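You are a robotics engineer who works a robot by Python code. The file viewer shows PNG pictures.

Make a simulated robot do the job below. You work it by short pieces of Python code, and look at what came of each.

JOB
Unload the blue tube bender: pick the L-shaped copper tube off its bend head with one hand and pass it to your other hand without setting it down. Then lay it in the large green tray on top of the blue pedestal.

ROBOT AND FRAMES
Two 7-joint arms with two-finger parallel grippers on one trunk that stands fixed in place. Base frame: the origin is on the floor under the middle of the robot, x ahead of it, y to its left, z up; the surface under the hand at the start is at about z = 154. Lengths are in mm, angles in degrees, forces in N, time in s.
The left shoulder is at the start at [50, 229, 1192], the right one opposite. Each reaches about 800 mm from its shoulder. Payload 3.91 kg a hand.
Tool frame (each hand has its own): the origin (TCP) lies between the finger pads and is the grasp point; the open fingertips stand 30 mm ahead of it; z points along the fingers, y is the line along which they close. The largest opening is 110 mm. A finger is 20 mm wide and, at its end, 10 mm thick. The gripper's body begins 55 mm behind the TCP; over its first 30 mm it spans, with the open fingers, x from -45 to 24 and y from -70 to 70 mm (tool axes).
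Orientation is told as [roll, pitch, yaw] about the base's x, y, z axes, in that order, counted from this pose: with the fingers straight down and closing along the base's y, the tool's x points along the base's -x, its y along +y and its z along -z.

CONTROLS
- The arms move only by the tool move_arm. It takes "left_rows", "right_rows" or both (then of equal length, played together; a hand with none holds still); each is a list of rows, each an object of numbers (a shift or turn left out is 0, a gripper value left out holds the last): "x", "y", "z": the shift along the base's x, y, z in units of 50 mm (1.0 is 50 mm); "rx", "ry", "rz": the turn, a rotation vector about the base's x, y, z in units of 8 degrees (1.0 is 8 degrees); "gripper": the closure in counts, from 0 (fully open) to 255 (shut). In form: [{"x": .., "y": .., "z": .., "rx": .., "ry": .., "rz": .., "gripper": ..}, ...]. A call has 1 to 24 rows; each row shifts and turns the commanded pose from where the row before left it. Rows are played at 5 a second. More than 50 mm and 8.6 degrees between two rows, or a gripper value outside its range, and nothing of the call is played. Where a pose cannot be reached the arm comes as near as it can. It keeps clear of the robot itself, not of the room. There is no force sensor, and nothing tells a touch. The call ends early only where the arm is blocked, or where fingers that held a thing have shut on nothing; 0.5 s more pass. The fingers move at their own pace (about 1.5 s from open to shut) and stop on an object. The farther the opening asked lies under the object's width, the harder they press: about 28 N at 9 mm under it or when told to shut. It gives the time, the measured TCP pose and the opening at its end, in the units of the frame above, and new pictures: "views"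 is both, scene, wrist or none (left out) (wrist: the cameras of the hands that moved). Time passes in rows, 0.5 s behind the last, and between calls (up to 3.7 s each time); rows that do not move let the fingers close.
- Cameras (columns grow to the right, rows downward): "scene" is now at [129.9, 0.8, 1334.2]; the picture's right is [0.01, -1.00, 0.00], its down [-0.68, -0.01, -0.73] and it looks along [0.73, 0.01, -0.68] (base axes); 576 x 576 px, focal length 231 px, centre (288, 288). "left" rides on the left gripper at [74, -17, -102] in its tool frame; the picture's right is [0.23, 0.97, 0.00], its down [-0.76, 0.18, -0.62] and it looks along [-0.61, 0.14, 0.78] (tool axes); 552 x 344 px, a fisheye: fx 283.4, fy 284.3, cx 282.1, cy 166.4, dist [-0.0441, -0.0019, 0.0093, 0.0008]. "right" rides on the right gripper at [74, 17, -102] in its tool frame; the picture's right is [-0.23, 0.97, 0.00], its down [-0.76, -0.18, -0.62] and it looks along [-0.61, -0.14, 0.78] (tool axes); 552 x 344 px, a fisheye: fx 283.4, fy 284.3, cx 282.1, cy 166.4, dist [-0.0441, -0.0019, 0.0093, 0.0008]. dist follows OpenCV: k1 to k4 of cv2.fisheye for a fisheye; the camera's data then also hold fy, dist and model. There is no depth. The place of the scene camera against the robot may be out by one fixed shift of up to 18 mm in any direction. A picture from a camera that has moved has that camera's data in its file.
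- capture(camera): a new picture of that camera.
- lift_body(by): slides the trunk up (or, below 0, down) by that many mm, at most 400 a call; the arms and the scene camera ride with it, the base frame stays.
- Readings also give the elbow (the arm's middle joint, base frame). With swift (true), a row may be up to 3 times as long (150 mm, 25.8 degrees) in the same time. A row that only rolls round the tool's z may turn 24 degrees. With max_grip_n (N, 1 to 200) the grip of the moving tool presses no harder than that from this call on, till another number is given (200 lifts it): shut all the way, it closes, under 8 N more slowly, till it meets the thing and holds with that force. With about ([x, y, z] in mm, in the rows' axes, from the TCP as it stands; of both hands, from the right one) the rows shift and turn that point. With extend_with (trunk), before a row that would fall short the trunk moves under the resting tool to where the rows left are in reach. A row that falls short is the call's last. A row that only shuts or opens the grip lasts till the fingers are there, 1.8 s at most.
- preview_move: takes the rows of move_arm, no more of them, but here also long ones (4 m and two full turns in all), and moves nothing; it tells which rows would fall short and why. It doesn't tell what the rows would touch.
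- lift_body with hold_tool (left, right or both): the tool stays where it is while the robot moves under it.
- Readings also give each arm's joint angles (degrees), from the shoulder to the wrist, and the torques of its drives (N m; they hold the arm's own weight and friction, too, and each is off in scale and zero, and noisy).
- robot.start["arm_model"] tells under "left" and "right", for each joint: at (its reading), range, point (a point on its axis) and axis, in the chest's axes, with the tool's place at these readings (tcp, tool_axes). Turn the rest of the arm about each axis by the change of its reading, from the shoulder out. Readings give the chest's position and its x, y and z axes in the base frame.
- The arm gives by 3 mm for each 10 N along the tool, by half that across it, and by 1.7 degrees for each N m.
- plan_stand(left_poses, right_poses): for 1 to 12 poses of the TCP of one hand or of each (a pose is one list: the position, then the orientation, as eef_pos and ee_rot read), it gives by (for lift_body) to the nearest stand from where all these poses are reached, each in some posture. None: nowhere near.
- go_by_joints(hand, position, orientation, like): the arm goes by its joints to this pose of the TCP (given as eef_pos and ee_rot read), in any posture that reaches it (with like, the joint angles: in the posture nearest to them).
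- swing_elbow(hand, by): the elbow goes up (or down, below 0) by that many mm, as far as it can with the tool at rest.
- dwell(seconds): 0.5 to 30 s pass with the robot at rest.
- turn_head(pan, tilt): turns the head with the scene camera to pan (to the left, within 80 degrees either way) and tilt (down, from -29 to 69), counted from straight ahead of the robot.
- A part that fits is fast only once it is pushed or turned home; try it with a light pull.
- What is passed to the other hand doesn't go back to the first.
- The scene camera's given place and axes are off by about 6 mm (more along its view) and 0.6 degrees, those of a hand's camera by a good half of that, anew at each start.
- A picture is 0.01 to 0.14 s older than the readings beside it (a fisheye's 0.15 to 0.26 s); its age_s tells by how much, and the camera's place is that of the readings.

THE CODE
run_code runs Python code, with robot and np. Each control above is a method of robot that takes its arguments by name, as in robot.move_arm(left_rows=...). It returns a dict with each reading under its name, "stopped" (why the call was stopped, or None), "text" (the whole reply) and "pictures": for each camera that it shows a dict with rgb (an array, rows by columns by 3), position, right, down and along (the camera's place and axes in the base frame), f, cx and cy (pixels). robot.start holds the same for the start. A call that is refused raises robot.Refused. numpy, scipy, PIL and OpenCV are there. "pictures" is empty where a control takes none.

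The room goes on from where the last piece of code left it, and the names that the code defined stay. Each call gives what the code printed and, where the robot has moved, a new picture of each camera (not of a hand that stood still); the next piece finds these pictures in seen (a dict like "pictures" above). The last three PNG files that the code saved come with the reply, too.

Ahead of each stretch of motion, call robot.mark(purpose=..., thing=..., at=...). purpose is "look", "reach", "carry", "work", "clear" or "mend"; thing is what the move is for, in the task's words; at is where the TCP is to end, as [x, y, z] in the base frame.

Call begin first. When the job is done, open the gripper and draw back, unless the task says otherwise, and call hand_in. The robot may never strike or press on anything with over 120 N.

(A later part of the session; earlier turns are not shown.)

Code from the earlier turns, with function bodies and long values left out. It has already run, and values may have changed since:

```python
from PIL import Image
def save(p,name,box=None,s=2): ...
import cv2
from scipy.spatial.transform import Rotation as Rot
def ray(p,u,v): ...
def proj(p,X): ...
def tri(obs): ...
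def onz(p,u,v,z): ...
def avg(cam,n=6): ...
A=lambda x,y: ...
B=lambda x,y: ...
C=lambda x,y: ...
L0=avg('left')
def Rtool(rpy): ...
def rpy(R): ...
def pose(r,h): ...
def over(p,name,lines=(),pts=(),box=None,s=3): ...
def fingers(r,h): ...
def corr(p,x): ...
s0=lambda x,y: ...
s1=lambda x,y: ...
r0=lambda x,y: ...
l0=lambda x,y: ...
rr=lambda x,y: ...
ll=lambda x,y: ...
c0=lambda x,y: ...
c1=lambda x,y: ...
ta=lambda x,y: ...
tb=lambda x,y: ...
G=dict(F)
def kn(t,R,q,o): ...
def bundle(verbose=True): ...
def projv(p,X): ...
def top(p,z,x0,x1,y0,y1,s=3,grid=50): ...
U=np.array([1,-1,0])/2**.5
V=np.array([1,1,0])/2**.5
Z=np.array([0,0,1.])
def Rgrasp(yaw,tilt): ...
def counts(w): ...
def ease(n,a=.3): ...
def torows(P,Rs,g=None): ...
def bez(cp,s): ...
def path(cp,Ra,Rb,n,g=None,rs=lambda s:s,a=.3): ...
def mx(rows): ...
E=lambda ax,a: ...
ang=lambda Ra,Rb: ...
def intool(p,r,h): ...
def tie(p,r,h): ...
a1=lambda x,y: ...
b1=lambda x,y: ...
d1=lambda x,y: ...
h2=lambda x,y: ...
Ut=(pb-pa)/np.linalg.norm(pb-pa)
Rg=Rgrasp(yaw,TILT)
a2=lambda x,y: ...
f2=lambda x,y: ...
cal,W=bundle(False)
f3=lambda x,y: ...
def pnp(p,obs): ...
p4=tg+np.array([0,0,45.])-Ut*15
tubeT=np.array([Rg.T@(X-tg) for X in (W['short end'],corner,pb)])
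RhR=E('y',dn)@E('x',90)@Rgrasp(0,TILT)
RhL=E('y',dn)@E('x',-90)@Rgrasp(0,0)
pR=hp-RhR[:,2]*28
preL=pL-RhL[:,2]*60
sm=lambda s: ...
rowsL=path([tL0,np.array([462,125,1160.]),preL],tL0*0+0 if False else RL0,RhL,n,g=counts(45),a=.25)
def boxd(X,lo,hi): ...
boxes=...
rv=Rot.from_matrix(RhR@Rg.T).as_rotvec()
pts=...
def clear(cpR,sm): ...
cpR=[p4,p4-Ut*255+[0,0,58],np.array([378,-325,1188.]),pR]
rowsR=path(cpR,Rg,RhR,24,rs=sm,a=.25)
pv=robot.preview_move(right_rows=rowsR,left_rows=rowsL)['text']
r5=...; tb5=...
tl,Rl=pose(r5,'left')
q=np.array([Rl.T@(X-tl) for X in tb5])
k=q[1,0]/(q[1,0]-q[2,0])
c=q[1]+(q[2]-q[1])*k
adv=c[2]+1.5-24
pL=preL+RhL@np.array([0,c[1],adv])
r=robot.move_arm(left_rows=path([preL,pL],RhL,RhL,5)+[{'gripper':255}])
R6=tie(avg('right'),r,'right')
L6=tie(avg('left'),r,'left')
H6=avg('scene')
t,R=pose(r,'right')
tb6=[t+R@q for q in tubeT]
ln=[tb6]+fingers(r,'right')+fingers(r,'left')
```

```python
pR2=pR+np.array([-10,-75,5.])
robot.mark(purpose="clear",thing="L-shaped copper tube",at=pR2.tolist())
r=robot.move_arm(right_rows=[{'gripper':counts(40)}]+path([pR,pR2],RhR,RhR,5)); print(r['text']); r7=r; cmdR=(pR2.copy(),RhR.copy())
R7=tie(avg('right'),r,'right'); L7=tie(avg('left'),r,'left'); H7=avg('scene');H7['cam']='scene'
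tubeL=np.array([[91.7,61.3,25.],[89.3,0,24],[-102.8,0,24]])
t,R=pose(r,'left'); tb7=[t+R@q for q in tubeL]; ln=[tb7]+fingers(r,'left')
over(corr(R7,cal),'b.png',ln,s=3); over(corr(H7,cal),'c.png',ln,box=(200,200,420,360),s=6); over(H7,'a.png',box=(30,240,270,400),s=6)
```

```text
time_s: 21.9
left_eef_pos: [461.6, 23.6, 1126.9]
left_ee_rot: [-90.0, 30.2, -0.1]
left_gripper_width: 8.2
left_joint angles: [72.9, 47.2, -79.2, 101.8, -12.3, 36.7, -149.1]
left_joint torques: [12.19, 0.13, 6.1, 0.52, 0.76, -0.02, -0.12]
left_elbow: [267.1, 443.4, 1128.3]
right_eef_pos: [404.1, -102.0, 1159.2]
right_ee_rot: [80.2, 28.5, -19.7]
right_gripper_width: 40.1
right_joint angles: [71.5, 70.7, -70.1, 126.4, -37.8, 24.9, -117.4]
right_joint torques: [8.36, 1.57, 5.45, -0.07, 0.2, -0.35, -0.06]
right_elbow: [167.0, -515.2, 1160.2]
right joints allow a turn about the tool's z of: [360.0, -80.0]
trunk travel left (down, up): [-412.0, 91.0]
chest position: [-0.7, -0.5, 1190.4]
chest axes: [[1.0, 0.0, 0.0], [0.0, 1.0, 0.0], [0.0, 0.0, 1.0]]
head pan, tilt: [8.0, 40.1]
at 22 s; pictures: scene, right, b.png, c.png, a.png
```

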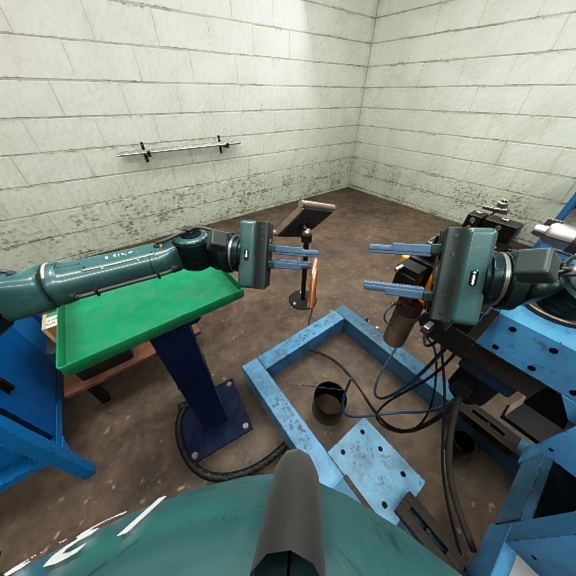

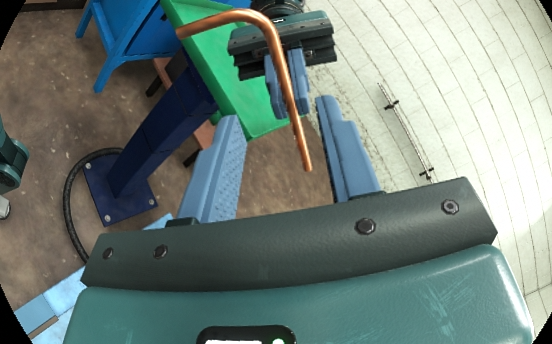

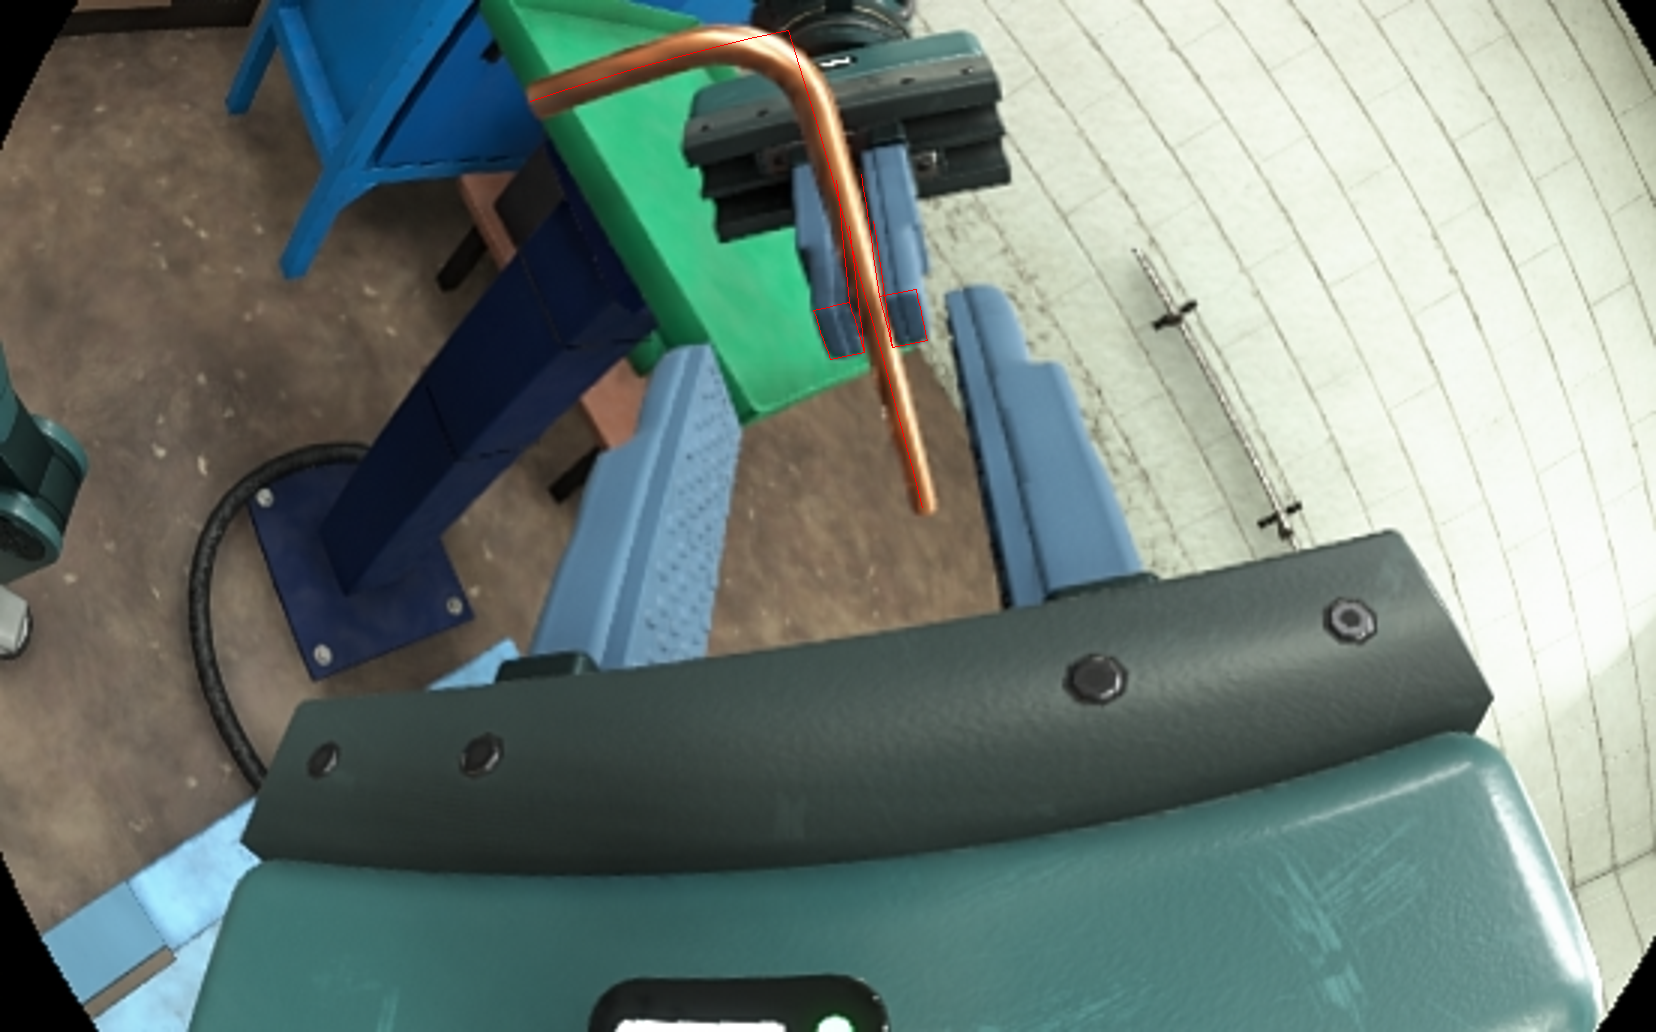

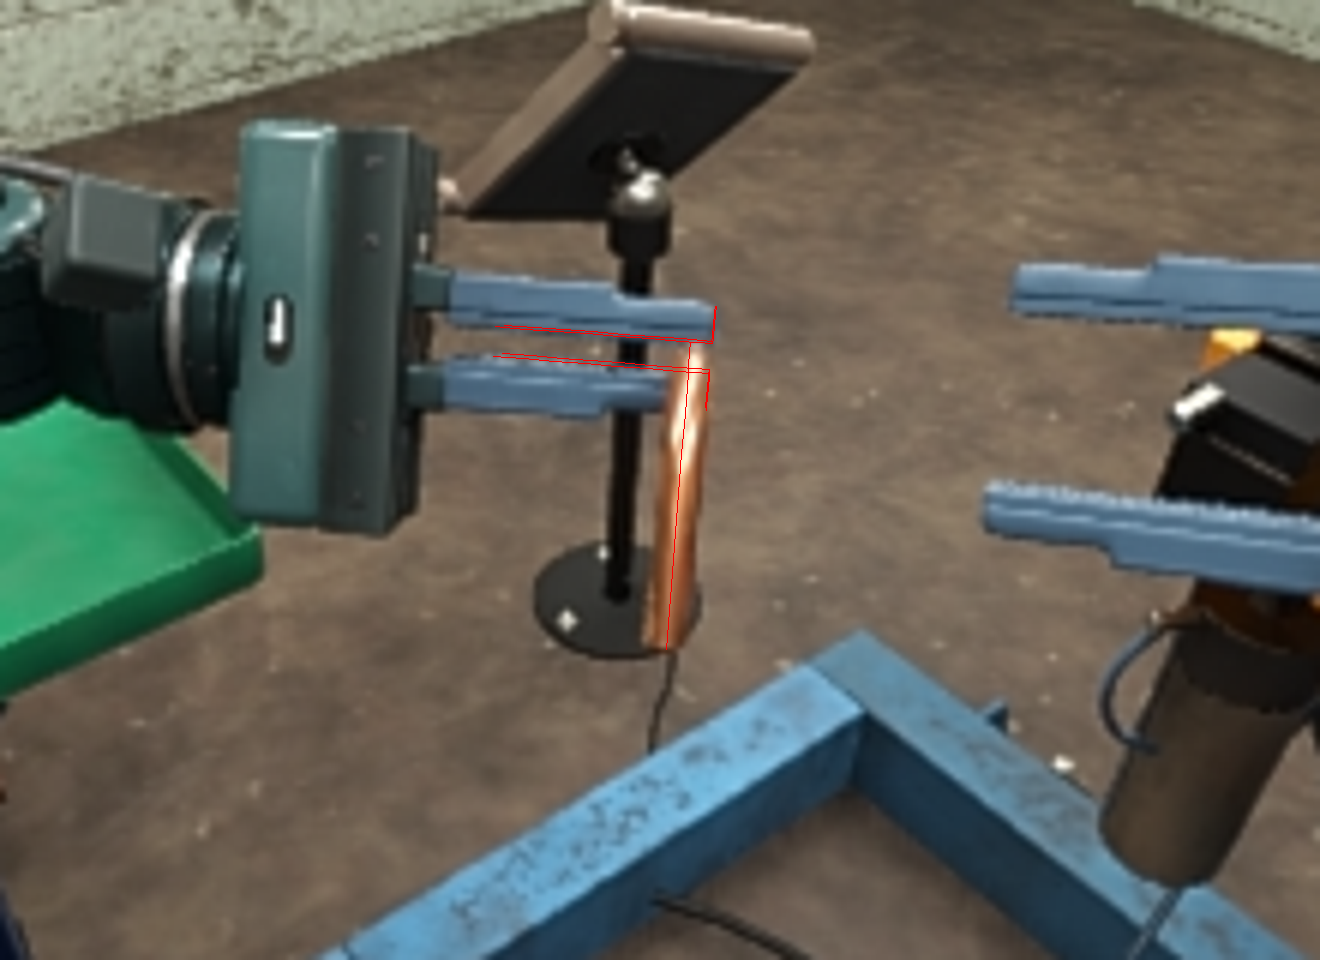

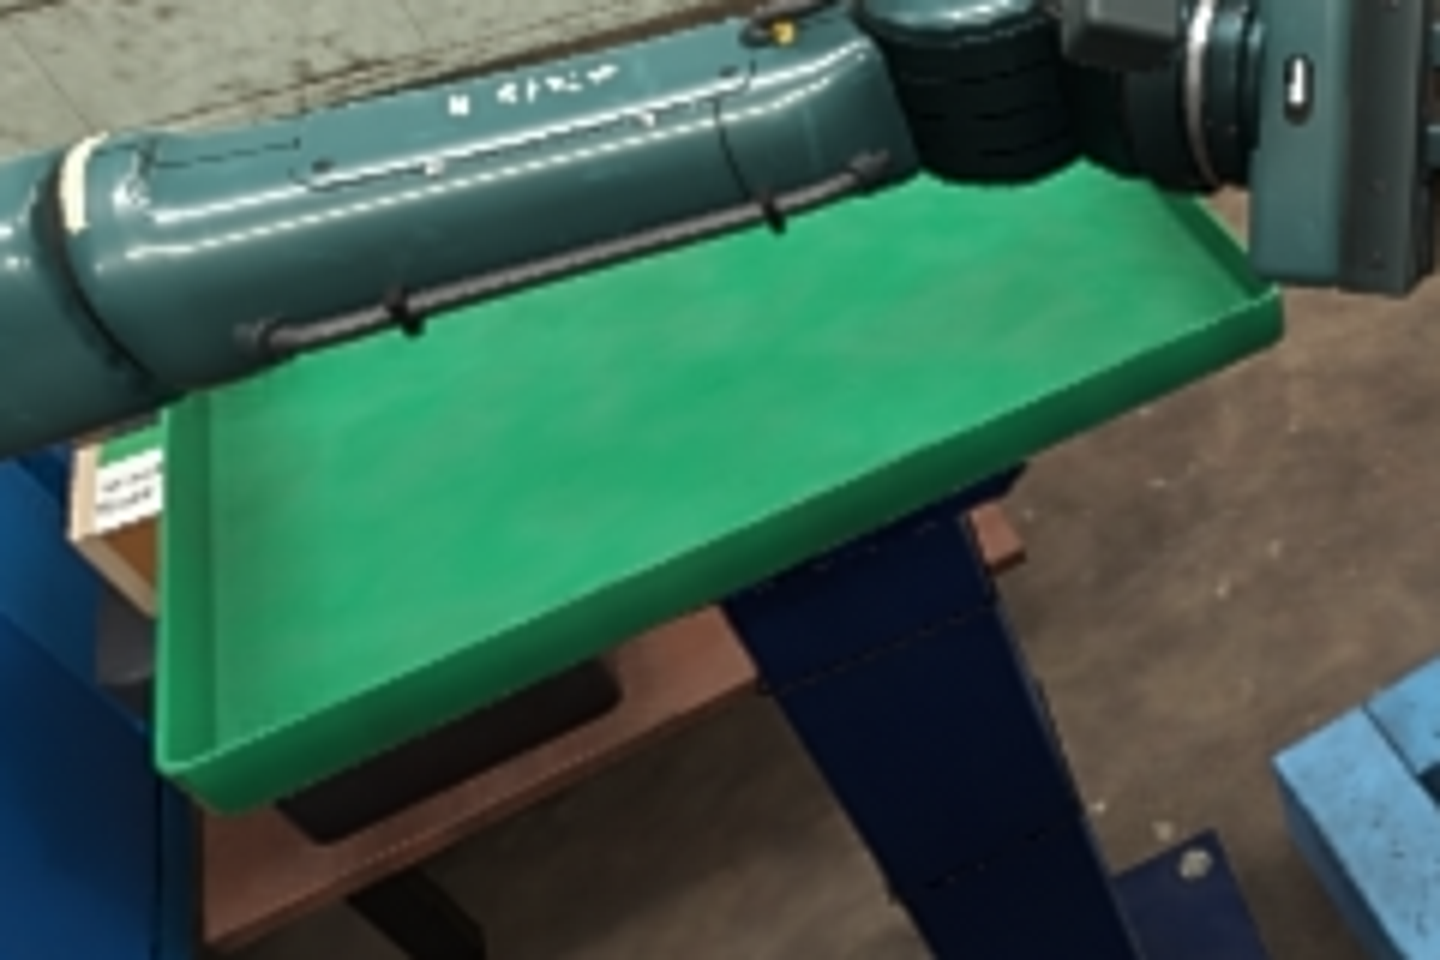

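```python
Rt=Rgrasp(20,0); pt=np.array([570,448,975.])
rows=path([pL,np.array([530,360,1130.]),pt],RhL,Rt,20,rs=lambda s:min(1,s/.95),a=.25); print(mx(rows))
print([( round((pt+Rt@q)@U),round((pt+Rt@q)@V)) for q in tubeL],[(round(W[k]@U),round(W[k]@V)) for k in('t1','t2','t3')])
pv=robot.preview_move(left_rows=rows+path([pt,pt-[0,0,85]],Rt,Rt,3))['text']; print(pv)
if 'every row' in pv:
    robot.mark(purpose="carry",thing="L-shaped copper tube",at=[570,448,904])
    r=robot.move_arm(left_rows=rows); print(r['text']); r8=r; cmdL=(pt.copy(),Rt.copy())
    R8=tie(avg('right'),r,'right'); L8=tie(avg('left',10),r,'left'); H8=avg('scene',10);H8['cam']='scene'
    t,R=pose(r,'left'); ln=[[t+R@q for q in tubeL]]+fingers(r,'left'); tp=[W[k] for k in('t1','t2','t3','t3f','t4f')]
    over(corr(L8,cal),'a.png',ln,tp,s=3); over(corr(R8,cal),'b.png',ln,tp,box=(130,0,350,170),s=6); over(corr(H8,cal),'c.png',ln,tp,box=(30,220,270,400),s=6)
```

```text
(np.float64(39.3), np.float64(6.3))
[(-8, 663), (49, 639), (130, 813)] [(301, 583), (-132, 585), (-133, 881)]
every row is in reach
time_s: 26.2
left_eef_pos: [569.5, 449.0, 975.0]
left_ee_rot: [-0.1, 0.1, 20.2]
left_gripper_width: 8.2
left_joint angles: [95.8, 47.5, -109.0, 52.3, -77.6, 80.9, -156.7]
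left_joint torques: [13.39, -0.39, 4.08, -1.98, 0.04, -0.03, 0.02]
left_elbow: [270.7, 445.2, 1210.9]
right_eef_pos: [404.3, -101.6, 1159.2]
right_ee_rot: [80.2, 28.5, -19.7]
right_gripper_width: 40.1
right_joint angles: [71.3, 70.6, -70.2, 126.4, -37.8, 24.8, -117.6]
right_joint torques: [8.69, 1.8, 5.42, 0.25, 0.16, -0.41, -0.01]
right_elbow: [167.6, -512.1, 1159.6]
left joints allow a turn about the tool's z of: [10.0, -330.0]
trunk travel left (down, up): [-412.0, 91.0]
chest position: [-0.2, -0.5, 1192.6]
chest axes: [[1.0, 0.0, -0.0001], [0.0, 1.0, 0.0], [0.0001, 0.0, 1.0]]
head pan, tilt: [8.0, 40.1]
at 26 s; pictures: scene, left, a.png, b.png, c.png
```

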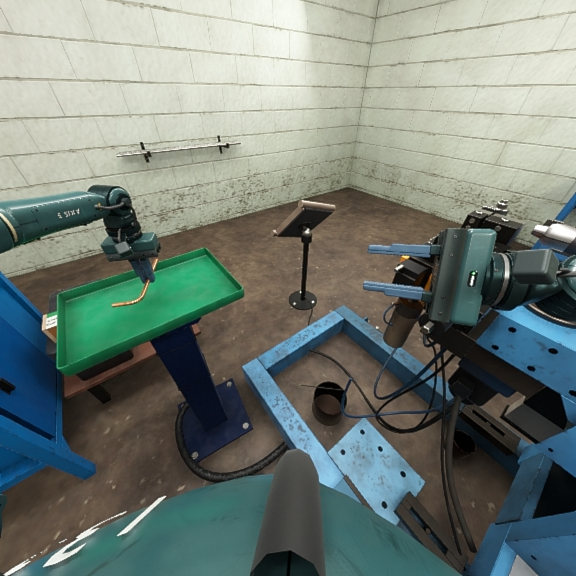

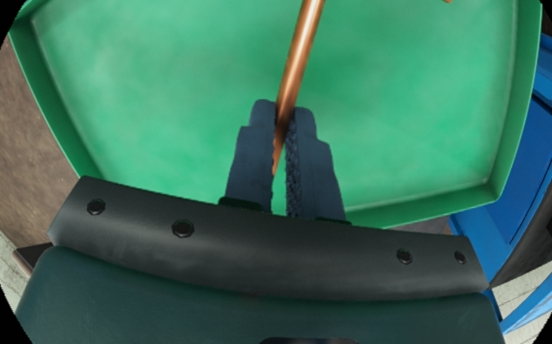

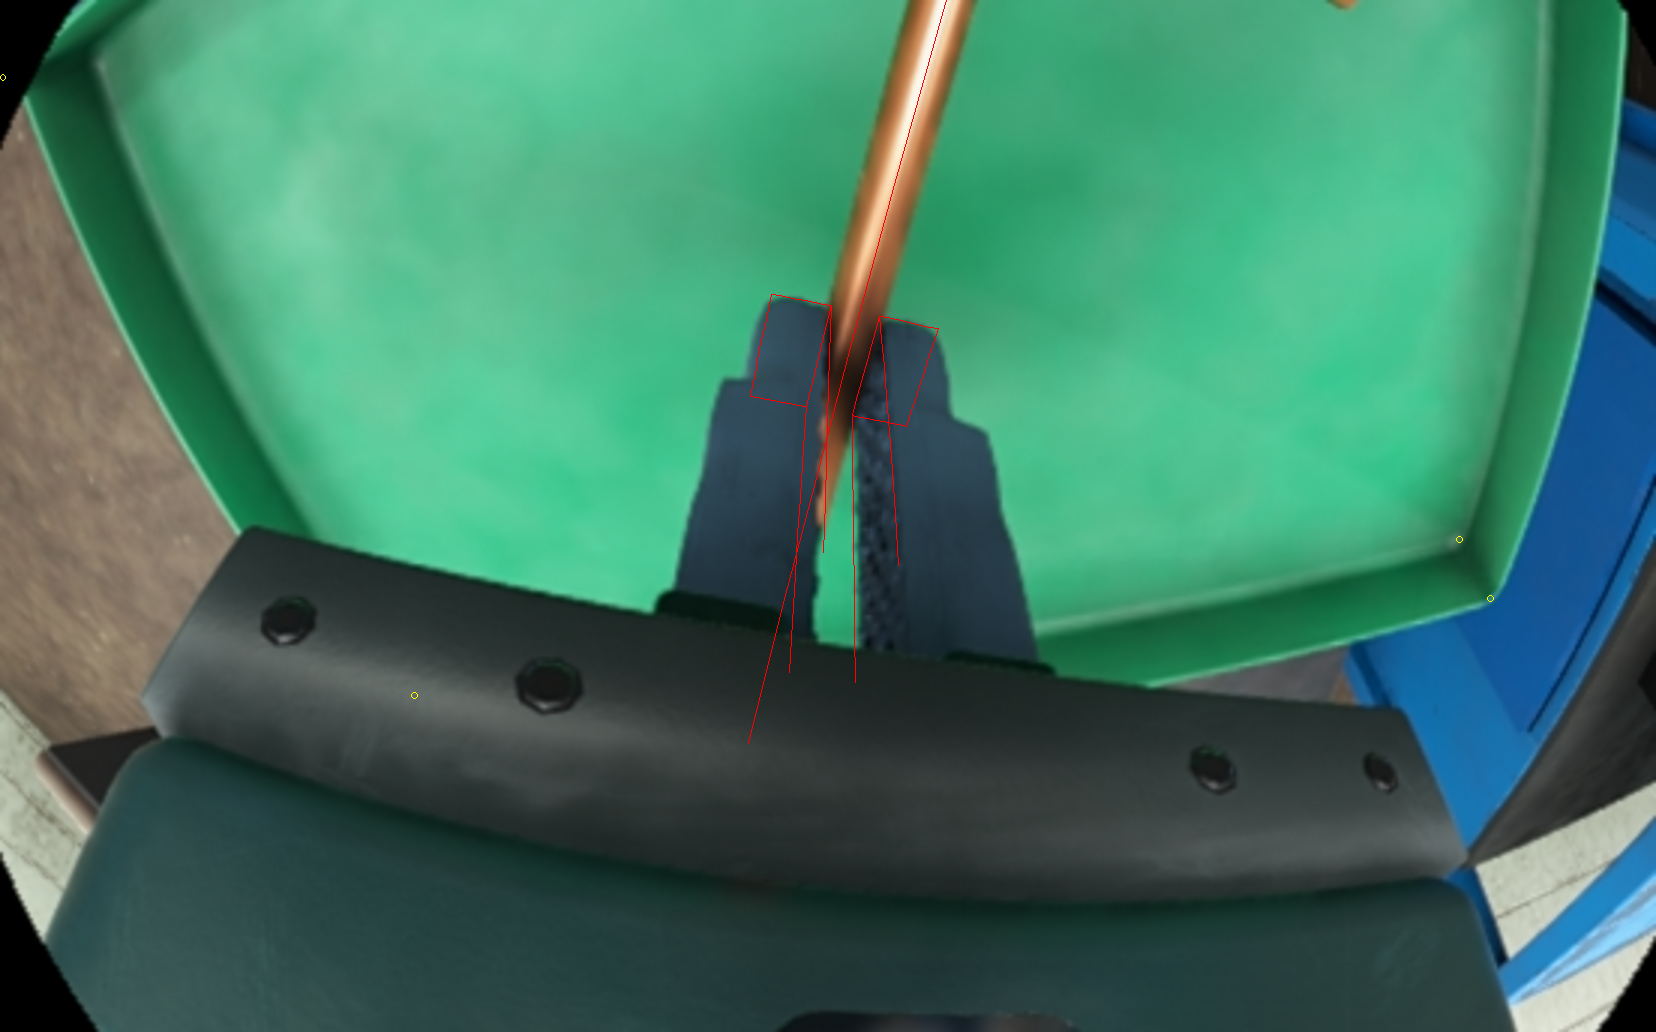

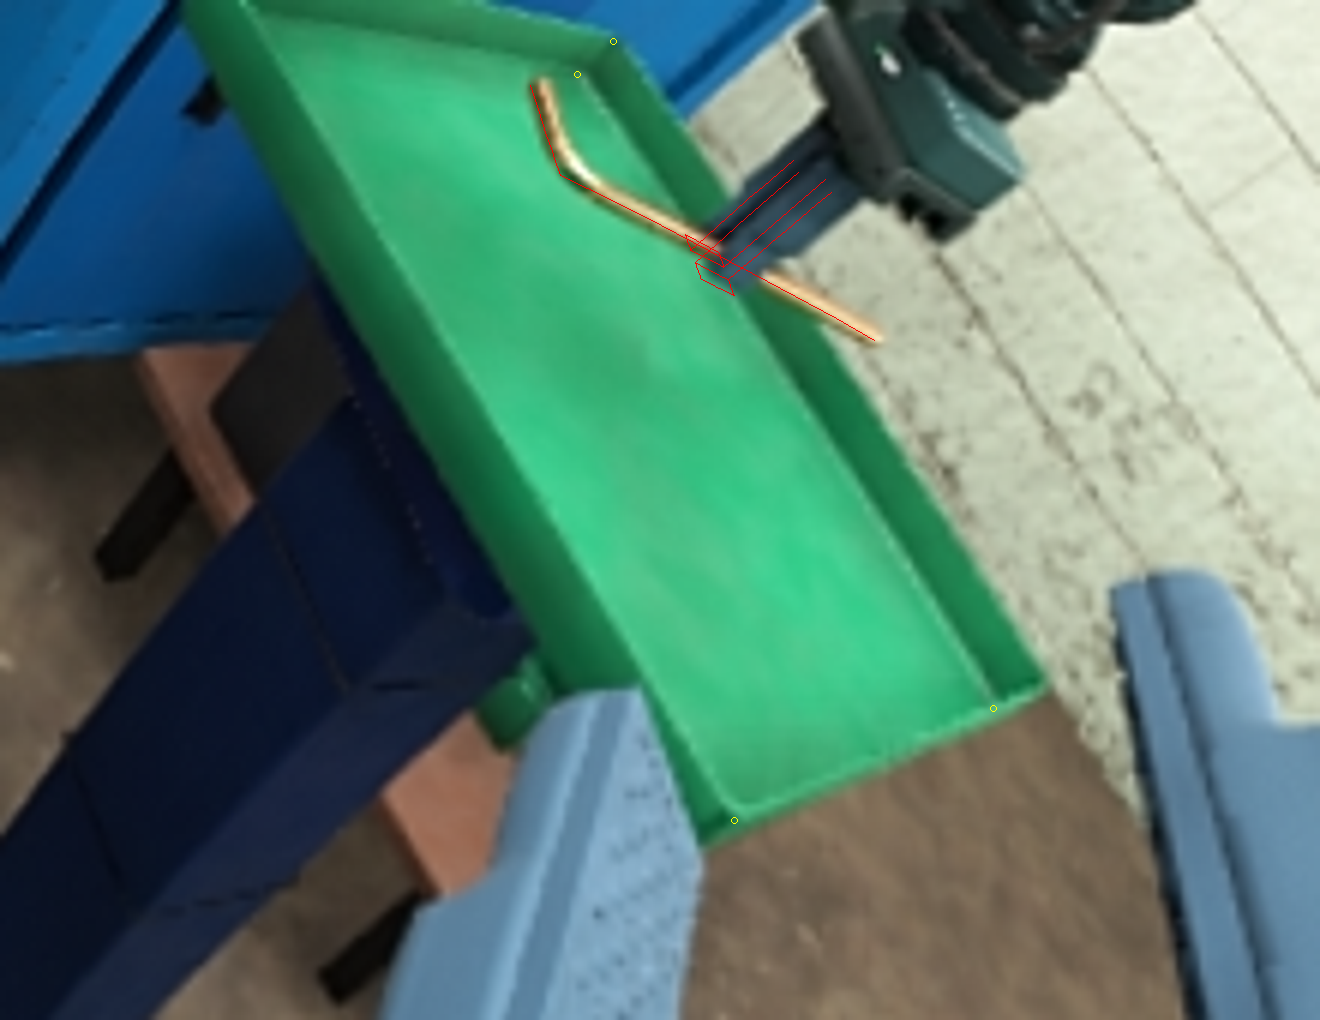

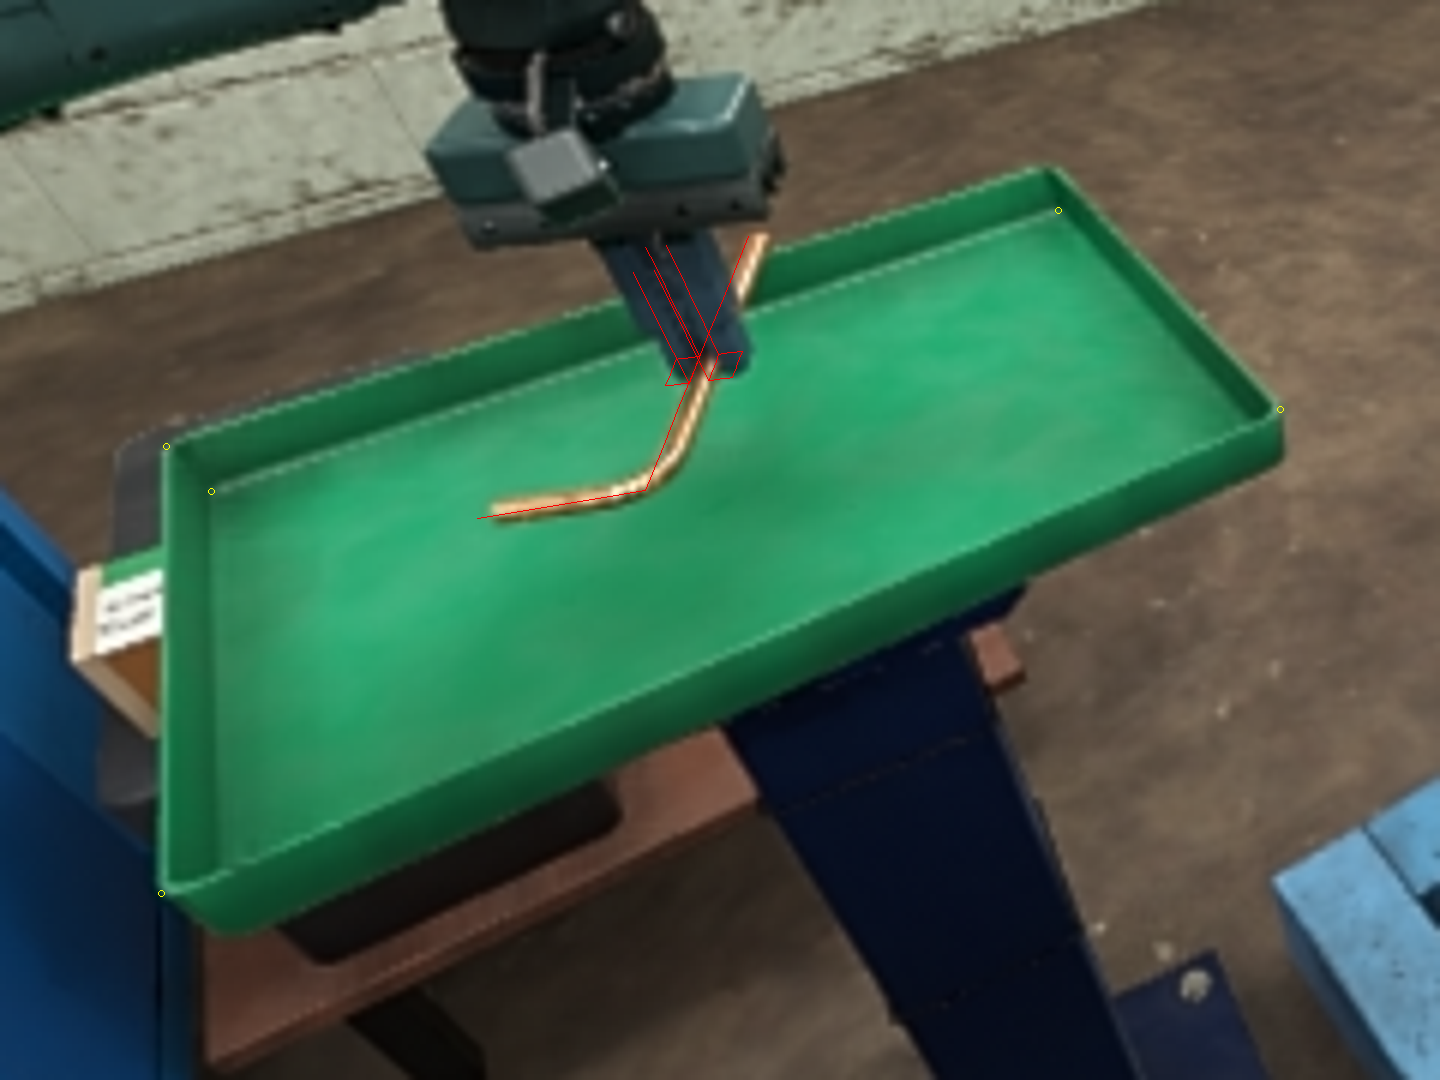

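```python
l8=lambda x,y:(L8,x/3-.5,y/3-.5); r8p=lambda x,y:(R8,130+x/6-.5,y/6-.5); h8=lambda x,y:(H8,30+x/6,220+y/6)
G['t1']+= [r8p(735,816),h8(1281,410)]; G['t2']+=[h8(163,890)]; G['t3']+=[l8(1496,600),r8p(618,38),h8(167,449)]
G['t3f']+=[l8(1461,544),r8p(581,72),h8(213,493)]; G['t4f']+=[h8(1061,207)]
G['t4']=[ta(846,107),r8p(1047,686),h8(1048,166)]
G['t2f']=[tb(1049,167),h8(219,872)]
del G['t2f']
t8,Rl8=pose(r8,'left')
kn(t8,Rl8,tubeL[0],h8(492,511));kn(t8,Rl8,tubeL[2],h8(761,237));kn(t8,Rl8,tubeL[0],r8p(540,80));kn(t8,Rl8,tubeL[2],r8p(881,338))
cal2,W2=bundle(False); print(np.round(cal2,2).tolist())
for k in('t1','t2','t3','t4','t3f','t4f'): print(k,W2[k])
print('left only',tri([(corr(L0,cal),)+tb(1067,651)[1:],(corr(L8,cal),)+l8(1461,544)[1:]]))
from scipy.ndimage import gaussian_filter as gf
def patch(p,z,u0,u1,v0,v1):
    uu,vv=np.meshgrid(np.arange(u0,u1,1.),np.arange(v0,v1,1.)); P=uu[...,None]*U+vv[...,None]*V+z*Z
    a,b=projv(p,P); im=cv2.remap(np.asarray(p['rgb'],np.float32),a.astype(np.float32),b.astype(np.float32),cv2.INTER_CUBIC)
    g=im[...,0]/(im[...,1]+1); return gf(g,2)-gf(g,12)
for nm,pp in (('L0',L0),('H8',H8)):
  for reg in [(-100,-10,680,850),(130,200,610,690),(150,270,620,780)]:
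    if nm=='L0' and reg[1]>250: continue
    sc_=[(round(float(np.corrcoef(patch(corr(L8,cal2),z,*reg).ravel(),patch(corr(pp,cal2),z,*reg).ravel())[0,1]),3),z) for z in range(860,895)]
    print(nm,reg,max(sc_))
```

```text
[4.3, -1.8, -1.1, -0.0, 0.25, -0.11, 1.75, 0.25, 3.27, -0.29, 0.12, 0.08, 0.32, 1.16, 7.8, 0.23, 0.16, 0.1, -3.55, -9.66, 0.31]
t1 [624.2 198.9 905.2]
t2 [320.  507.6 904. ]
t3 [526.8 714.6 902.9]
t4 [834.3 408.7 902. ]
t3f [525.5 708.9 874.9]
t4f [816.6 398.4 882.9]
left only (array([526. , 712.4, 872.1]), [0.6, 0.6])
L0 (-100, -10, 680, 850) (0.818, 869)
L0 (130, 200, 610, 690) (0.06, 894)
H8 (-100, -10, 680, 850) (0.249, 865)
H8 (130, 200, 610, 690) (0.35, 894)
H8 (150, 270, 620, 780) (0.167, 894)
at 26 s; pictures: none, as the robot has not moved
```

```python
p9=np.array([570,448,920.])
r=robot.move_arm(left_rows=path([pt,p9],Rt,Rt,4)); print(r['text']); r9=r; cmdL=(p9.copy(),Rt.copy())
L9=tie(avg('left',10),r,'left'); print(L9['given']-L9['position'],L8['given']-L8['position'],L0['given']-L0['position'])
for nm,pp in (('L0',L0),('L8',L8)):
  for reg in [(-100,-10,680,850),(-100,-30,740,850),(170,270,620,760)]:
    if nm=='L0' and reg[1]>250: continue
    sc_=[(round(float(np.corrcoef(patch(corr(L9,cal2),z,*reg).ravel(),patch(corr(pp,cal2),z,*reg).ravel())[0,1]),3),z) for z in range(850,895)]
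    print(nm,reg,max(sc_))
over(corr(L9,cal2),'a.png',pts=[W2[k] for k in('t1','t2','t3','t3f')],s=3)
```

```text
time_s: 27.4
left_eef_pos: [569.4, 447.6, 919.4]
left_ee_rot: [-0.2, 0.0, 20.3]
left_gripper_width: 8.2
left_joint angles: [89.2, 46.0, -108.6, 49.5, -77.5, 75.2, -157.8]
left_joint torques: [13.89, -0.38, 3.84, -1.57, 0.07, 0.03, 0.0]
left_elbow: [278.7, 440.3, 1184.2]
right_eef_pos: [404.2, -101.5, 1159.3]
right_ee_rot: [80.2, 28.5, -19.7]
right_gripper_width: 40.1
right_joint angles: [71.3, 70.6, -70.1, 126.4, -37.8, 24.8, -117.6]
right_joint torques: [8.39, 2.14, 5.4, 0.19, 0.16, -0.43, -0.03]
right_elbow: [167.6, -512.1, 1159.6]
left joints allow a turn about the tool's z of: [10.0, -330.0]
trunk travel left (down, up): [-412.0, 91.0]
chest position: [-0.3, -0.4, 1192.6]
chest axes: [[1.0, 0.0, 0.0], [0.0, 1.0, -0.0001], [0.0, 0.0001, 1.0]]
head pan, tilt: [8.0, 40.1]
[-0.1  0.8  1.2] [ 1.2 -1.5  0. ] [0.1 1.4 0.1]
L0 (-100, -10, 680, 850) (0.822, 875)
L0 (-100, -30, 740, 850) (0.874, 874)
L8 (-100, -10, 680, 850) (0.975, 855)
L8 (-100, -30, 740, 850) (0.983, 856)
L8 (170, 270, 620, 760) (0.535, 854)
at 27 s; pictures: scene, left, a.png
```

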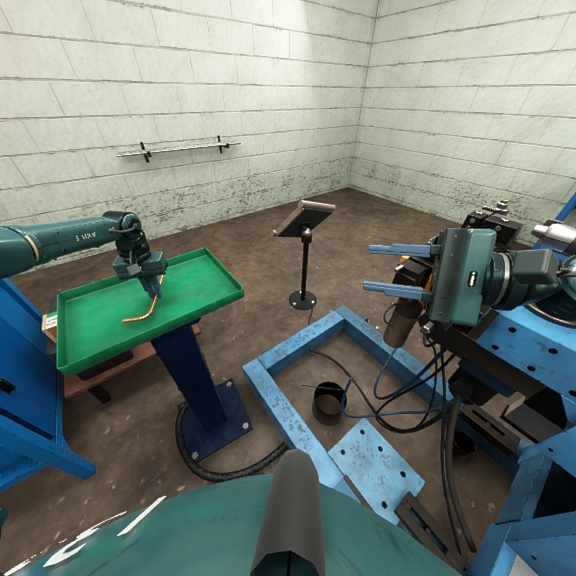

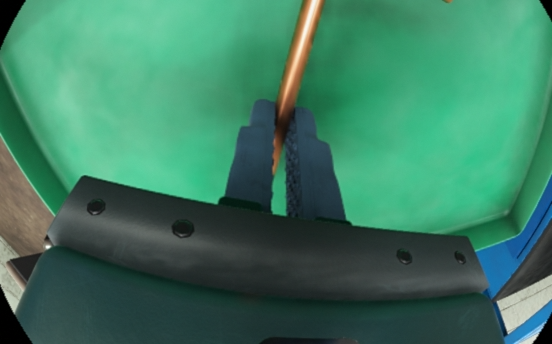

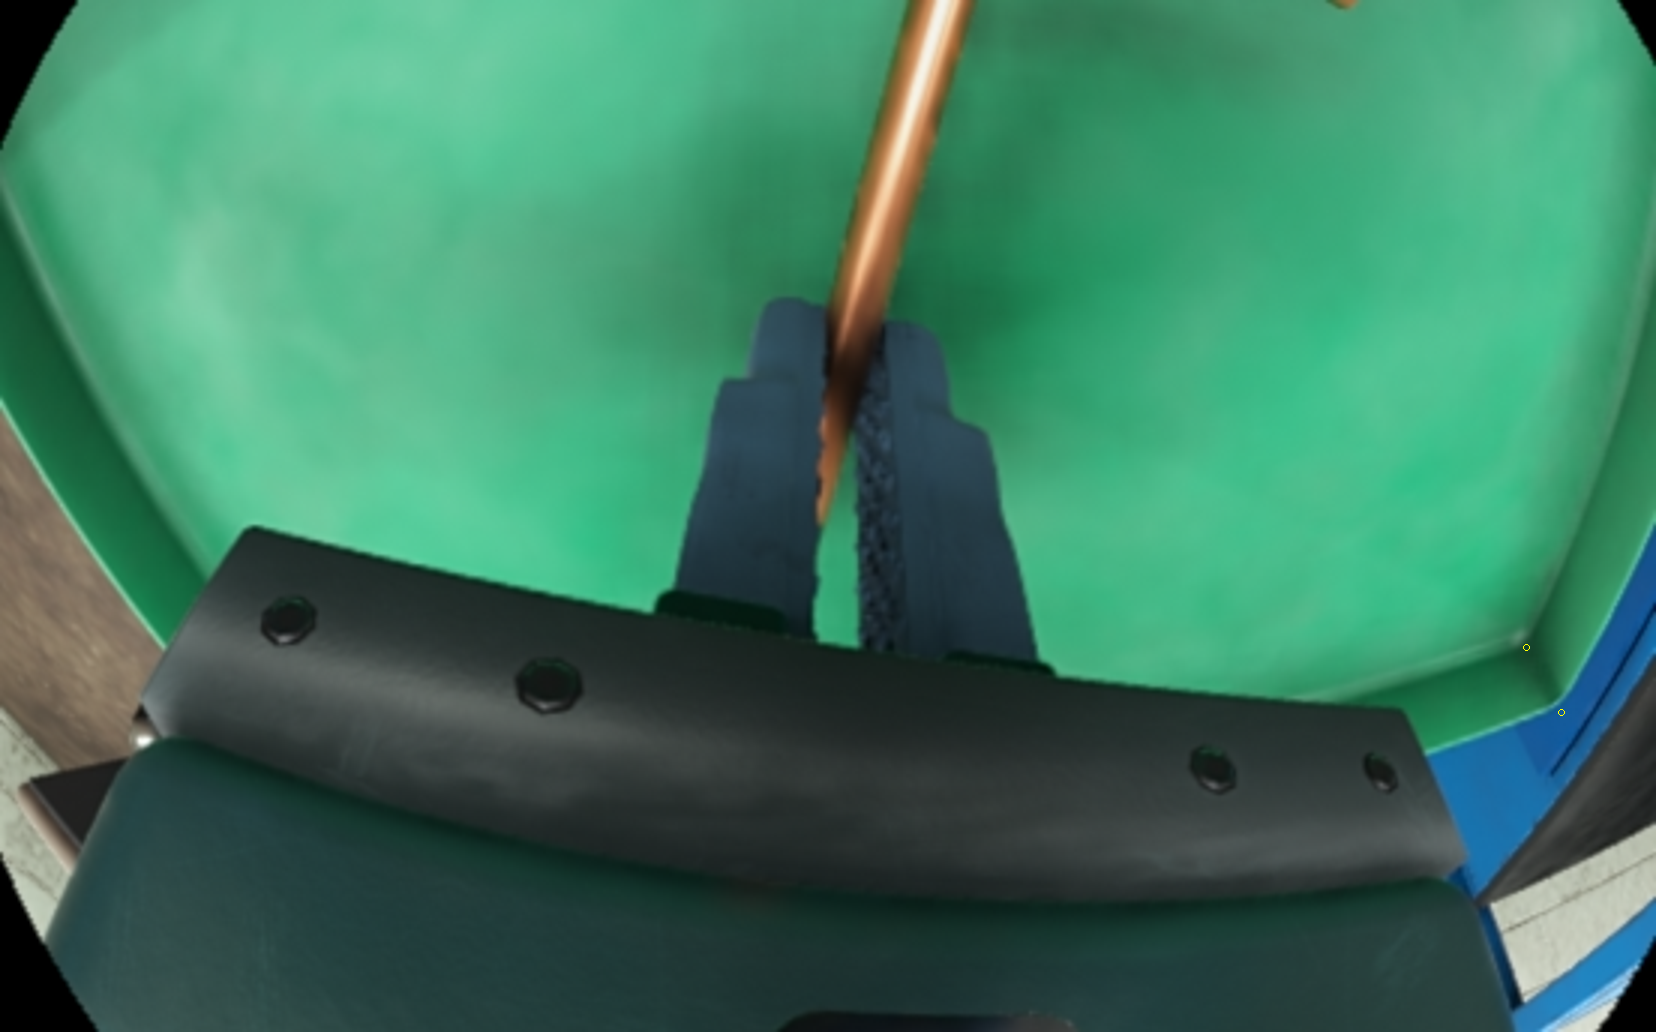

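```python
def rawpatch(p,z,u0,u1,v0,v1,st=.5):
    uu,vv=np.meshgrid(np.arange(u0,u1,st),np.arange(v1,v0,-st)); P=uu[...,None]*U+vv[...,None]*V+z*Z
    a,b=projv(p,P); return cv2.remap(np.asarray(p['rgb'],np.float32),a.astype(np.float32),b.astype(np.float32),cv2.INTER_CUBIC)
ims=[]
for nm,pp in (('L0',L0),('L8',L8),('L9',L9)):
    q=corr(pp,cal2); out=[]
    for z,(a,b),(c,d) in [(874,(-140,-115),(280,305)),(903,(-142,-120),(288,312))]:
        pa_=rawpatch(q,z,a,b,770,800,.25)[...,0].mean(0); pb_=rawpatch(q,z,c,d,700,740,.25)
        pb_=pb_[...,0].mean(0) if z==874 else pb_[...,1].mean(0)
        ua=a+.25*np.argmax(pa_-gf(pa_,12)); ub=c+.25*np.argmax(pb_-gf(pb_,12)); out.append((z,ua,ub,ub-ua,round(q['position'][2]-z,1)))
    print(nm,out)
    ims.append(rawpatch(q,874,-170,340,570,910,.7))
Image.fromarray(np.clip(np.vstack(ims),0,255).astype(np.uint8)).save('a.png')
H9=avg('scene',10);H9['cam']='scene'; R9=tie(avg('right'),r9,'right')
t,R=pose(r9,'left'); ln=[[t+R@q for q in tubeL]]
over(corr(H9,cal2),'b.png',ln,box=(100,255,200,335),s=10); over(corr(R9,cal2),'c.png',ln,box=(180,10,290,100),s=10)
```

```text
L0 [(874, np.float64(-127.5), np.float64(304.75), np.float64(432.25), np.float64(414.6)), (903, np.float64(-131.25), np.float64(303.0), np.float64(434.25), np.float64(385.6))]
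L8 [(874, np.float64(-131.0), np.float64(289.75), np.float64(420.75), np.float64(197.8)), (903, np.float64(-133.5), np.float64(295.5), np.float64(429.0), np.float64(168.8))]
L9 [(874, np.float64(-127.0), np.float64(287.25), np.float64(414.25), np.float64(142.1)), (903, np.float64(-127.25), np.float64(291.25), np.float64(418.5), np.float64(113.1))]
at 27 s; pictures: a.png, b.png, c.png
```

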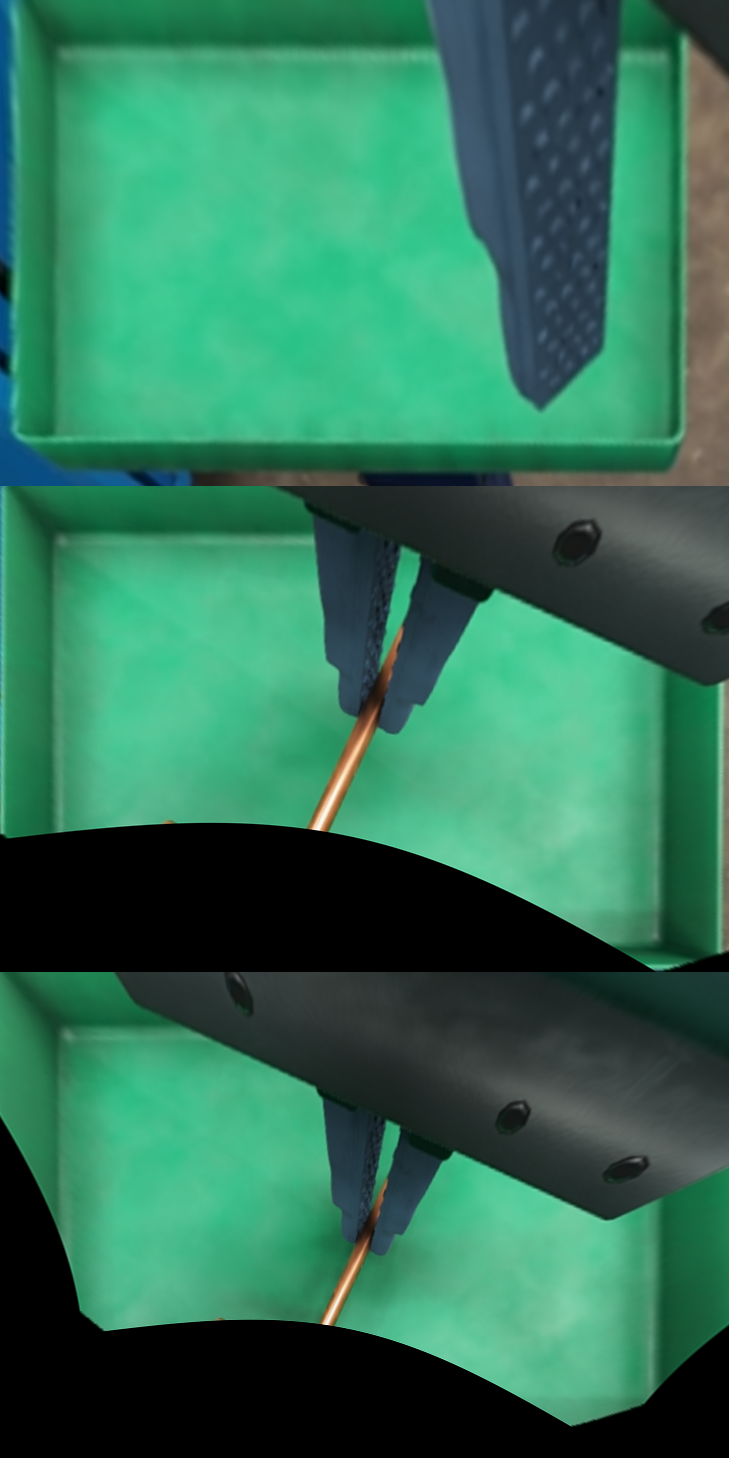

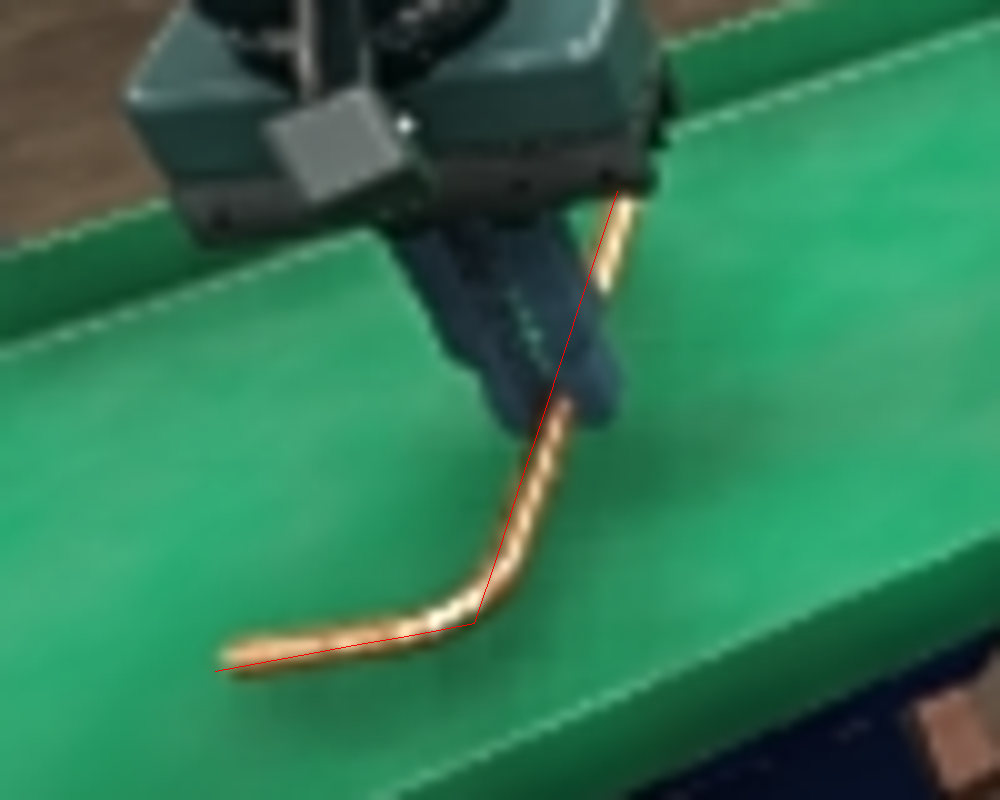

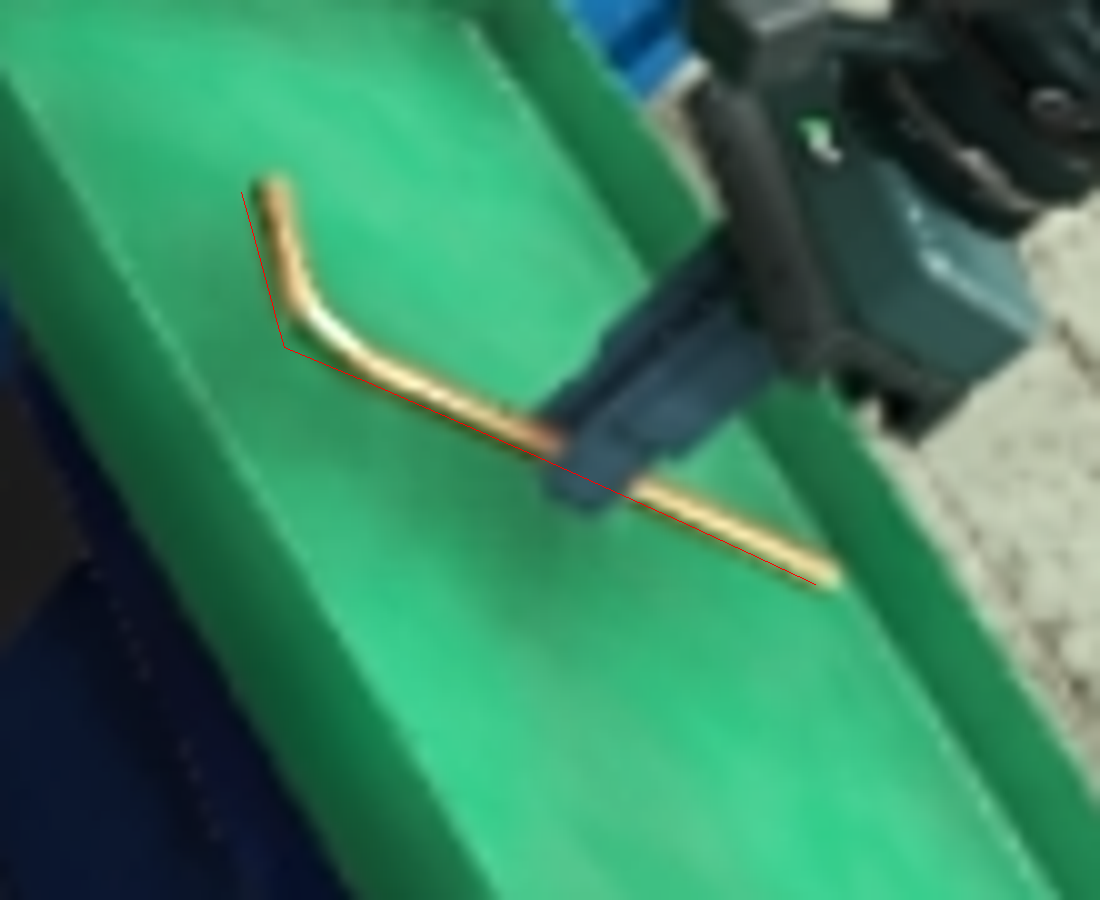

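```python
p10=p9-[0,0,19.5]
r=robot.move_arm(left_rows=path([p9,p10],Rt,Rt,4)); print(r['text']); r10=r; cmdL=(p10.copy(),Rt.copy())
L10=tie(avg('left',10),r,'left')
for nm,pp in (('L9',L9),('L10',L10)):
    q=corr(pp,cal2); z=870
    pa_=rawpatch(q,z,-145,-115,770,800,.25)[...,0].mean(0); pb_=rawpatch(q,z,278,305,690,720,.25)[...,0].mean(0)
    ua=-145+.25*np.argmax(pa_-gf(pa_,12)); ub=278+.25*np.argmax(pb_-gf(pb_,12)); h=(q['position'][2]-z)*427/(ub-ua)
    print(nm,ua,ub,'tip gap',pp['pose'][0][2]-30-(q['position'][2]-h))
H10=avg('scene',10);H10['cam']='scene'; R10=tie(avg('right'),r,'right')
over(L10,'a.png',s=2.5);over(H10,'b.png',box=(100,255,200,335),s=10); over(R10,'c.png',box=(180,10,290,100),s=10)
```

```text
time_s: 28.3
left_eef_pos: [569.8, 447.7, 901.0]
left_ee_rot: [-0.1, 0.0, 20.2]
left_gripper_width: 8.2
left_joint angles: [86.9, 45.3, -108.4, 48.2, -77.5, 73.3, -158.3]
left_joint torques: [12.7, 0.28, 3.0, -1.8, 0.32, 0.3, 0.05]
left_elbow: [280.2, 436.0, 1169.4]
right_eef_pos: [404.2, -101.7, 1159.3]
right_ee_rot: [80.2, 28.5, -19.7]
right_gripper_width: 40.1
right_joint angles: [71.3, 70.6, -70.1, 126.4, -37.8, 24.8, -117.6]
right_joint torques: [8.47, 2.04, 5.44, 0.27, 0.18, -0.43, -0.06]
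right_elbow: [167.6, -512.1, 1159.6]
left joints allow a turn about the tool's z of: [10.0, -330.0]
trunk travel left (down, up): [-412.0, 91.0]
chest position: [-0.4, -0.6, 1192.7]
chest axes: [[1.0, 0.0, 0.0001], [0.0, 1.0, 0.0001], [-0.0001, -0.0001, 1.0]]
head pan, tilt: [8.0, 40.1]
L9 -132.75 292.75 tip gap 19.914932784505936
L10 -132.25 292.25 tip gap 1.7517248173318194
at 28 s; pictures: scene, left, a.png, b.png, c.png
```

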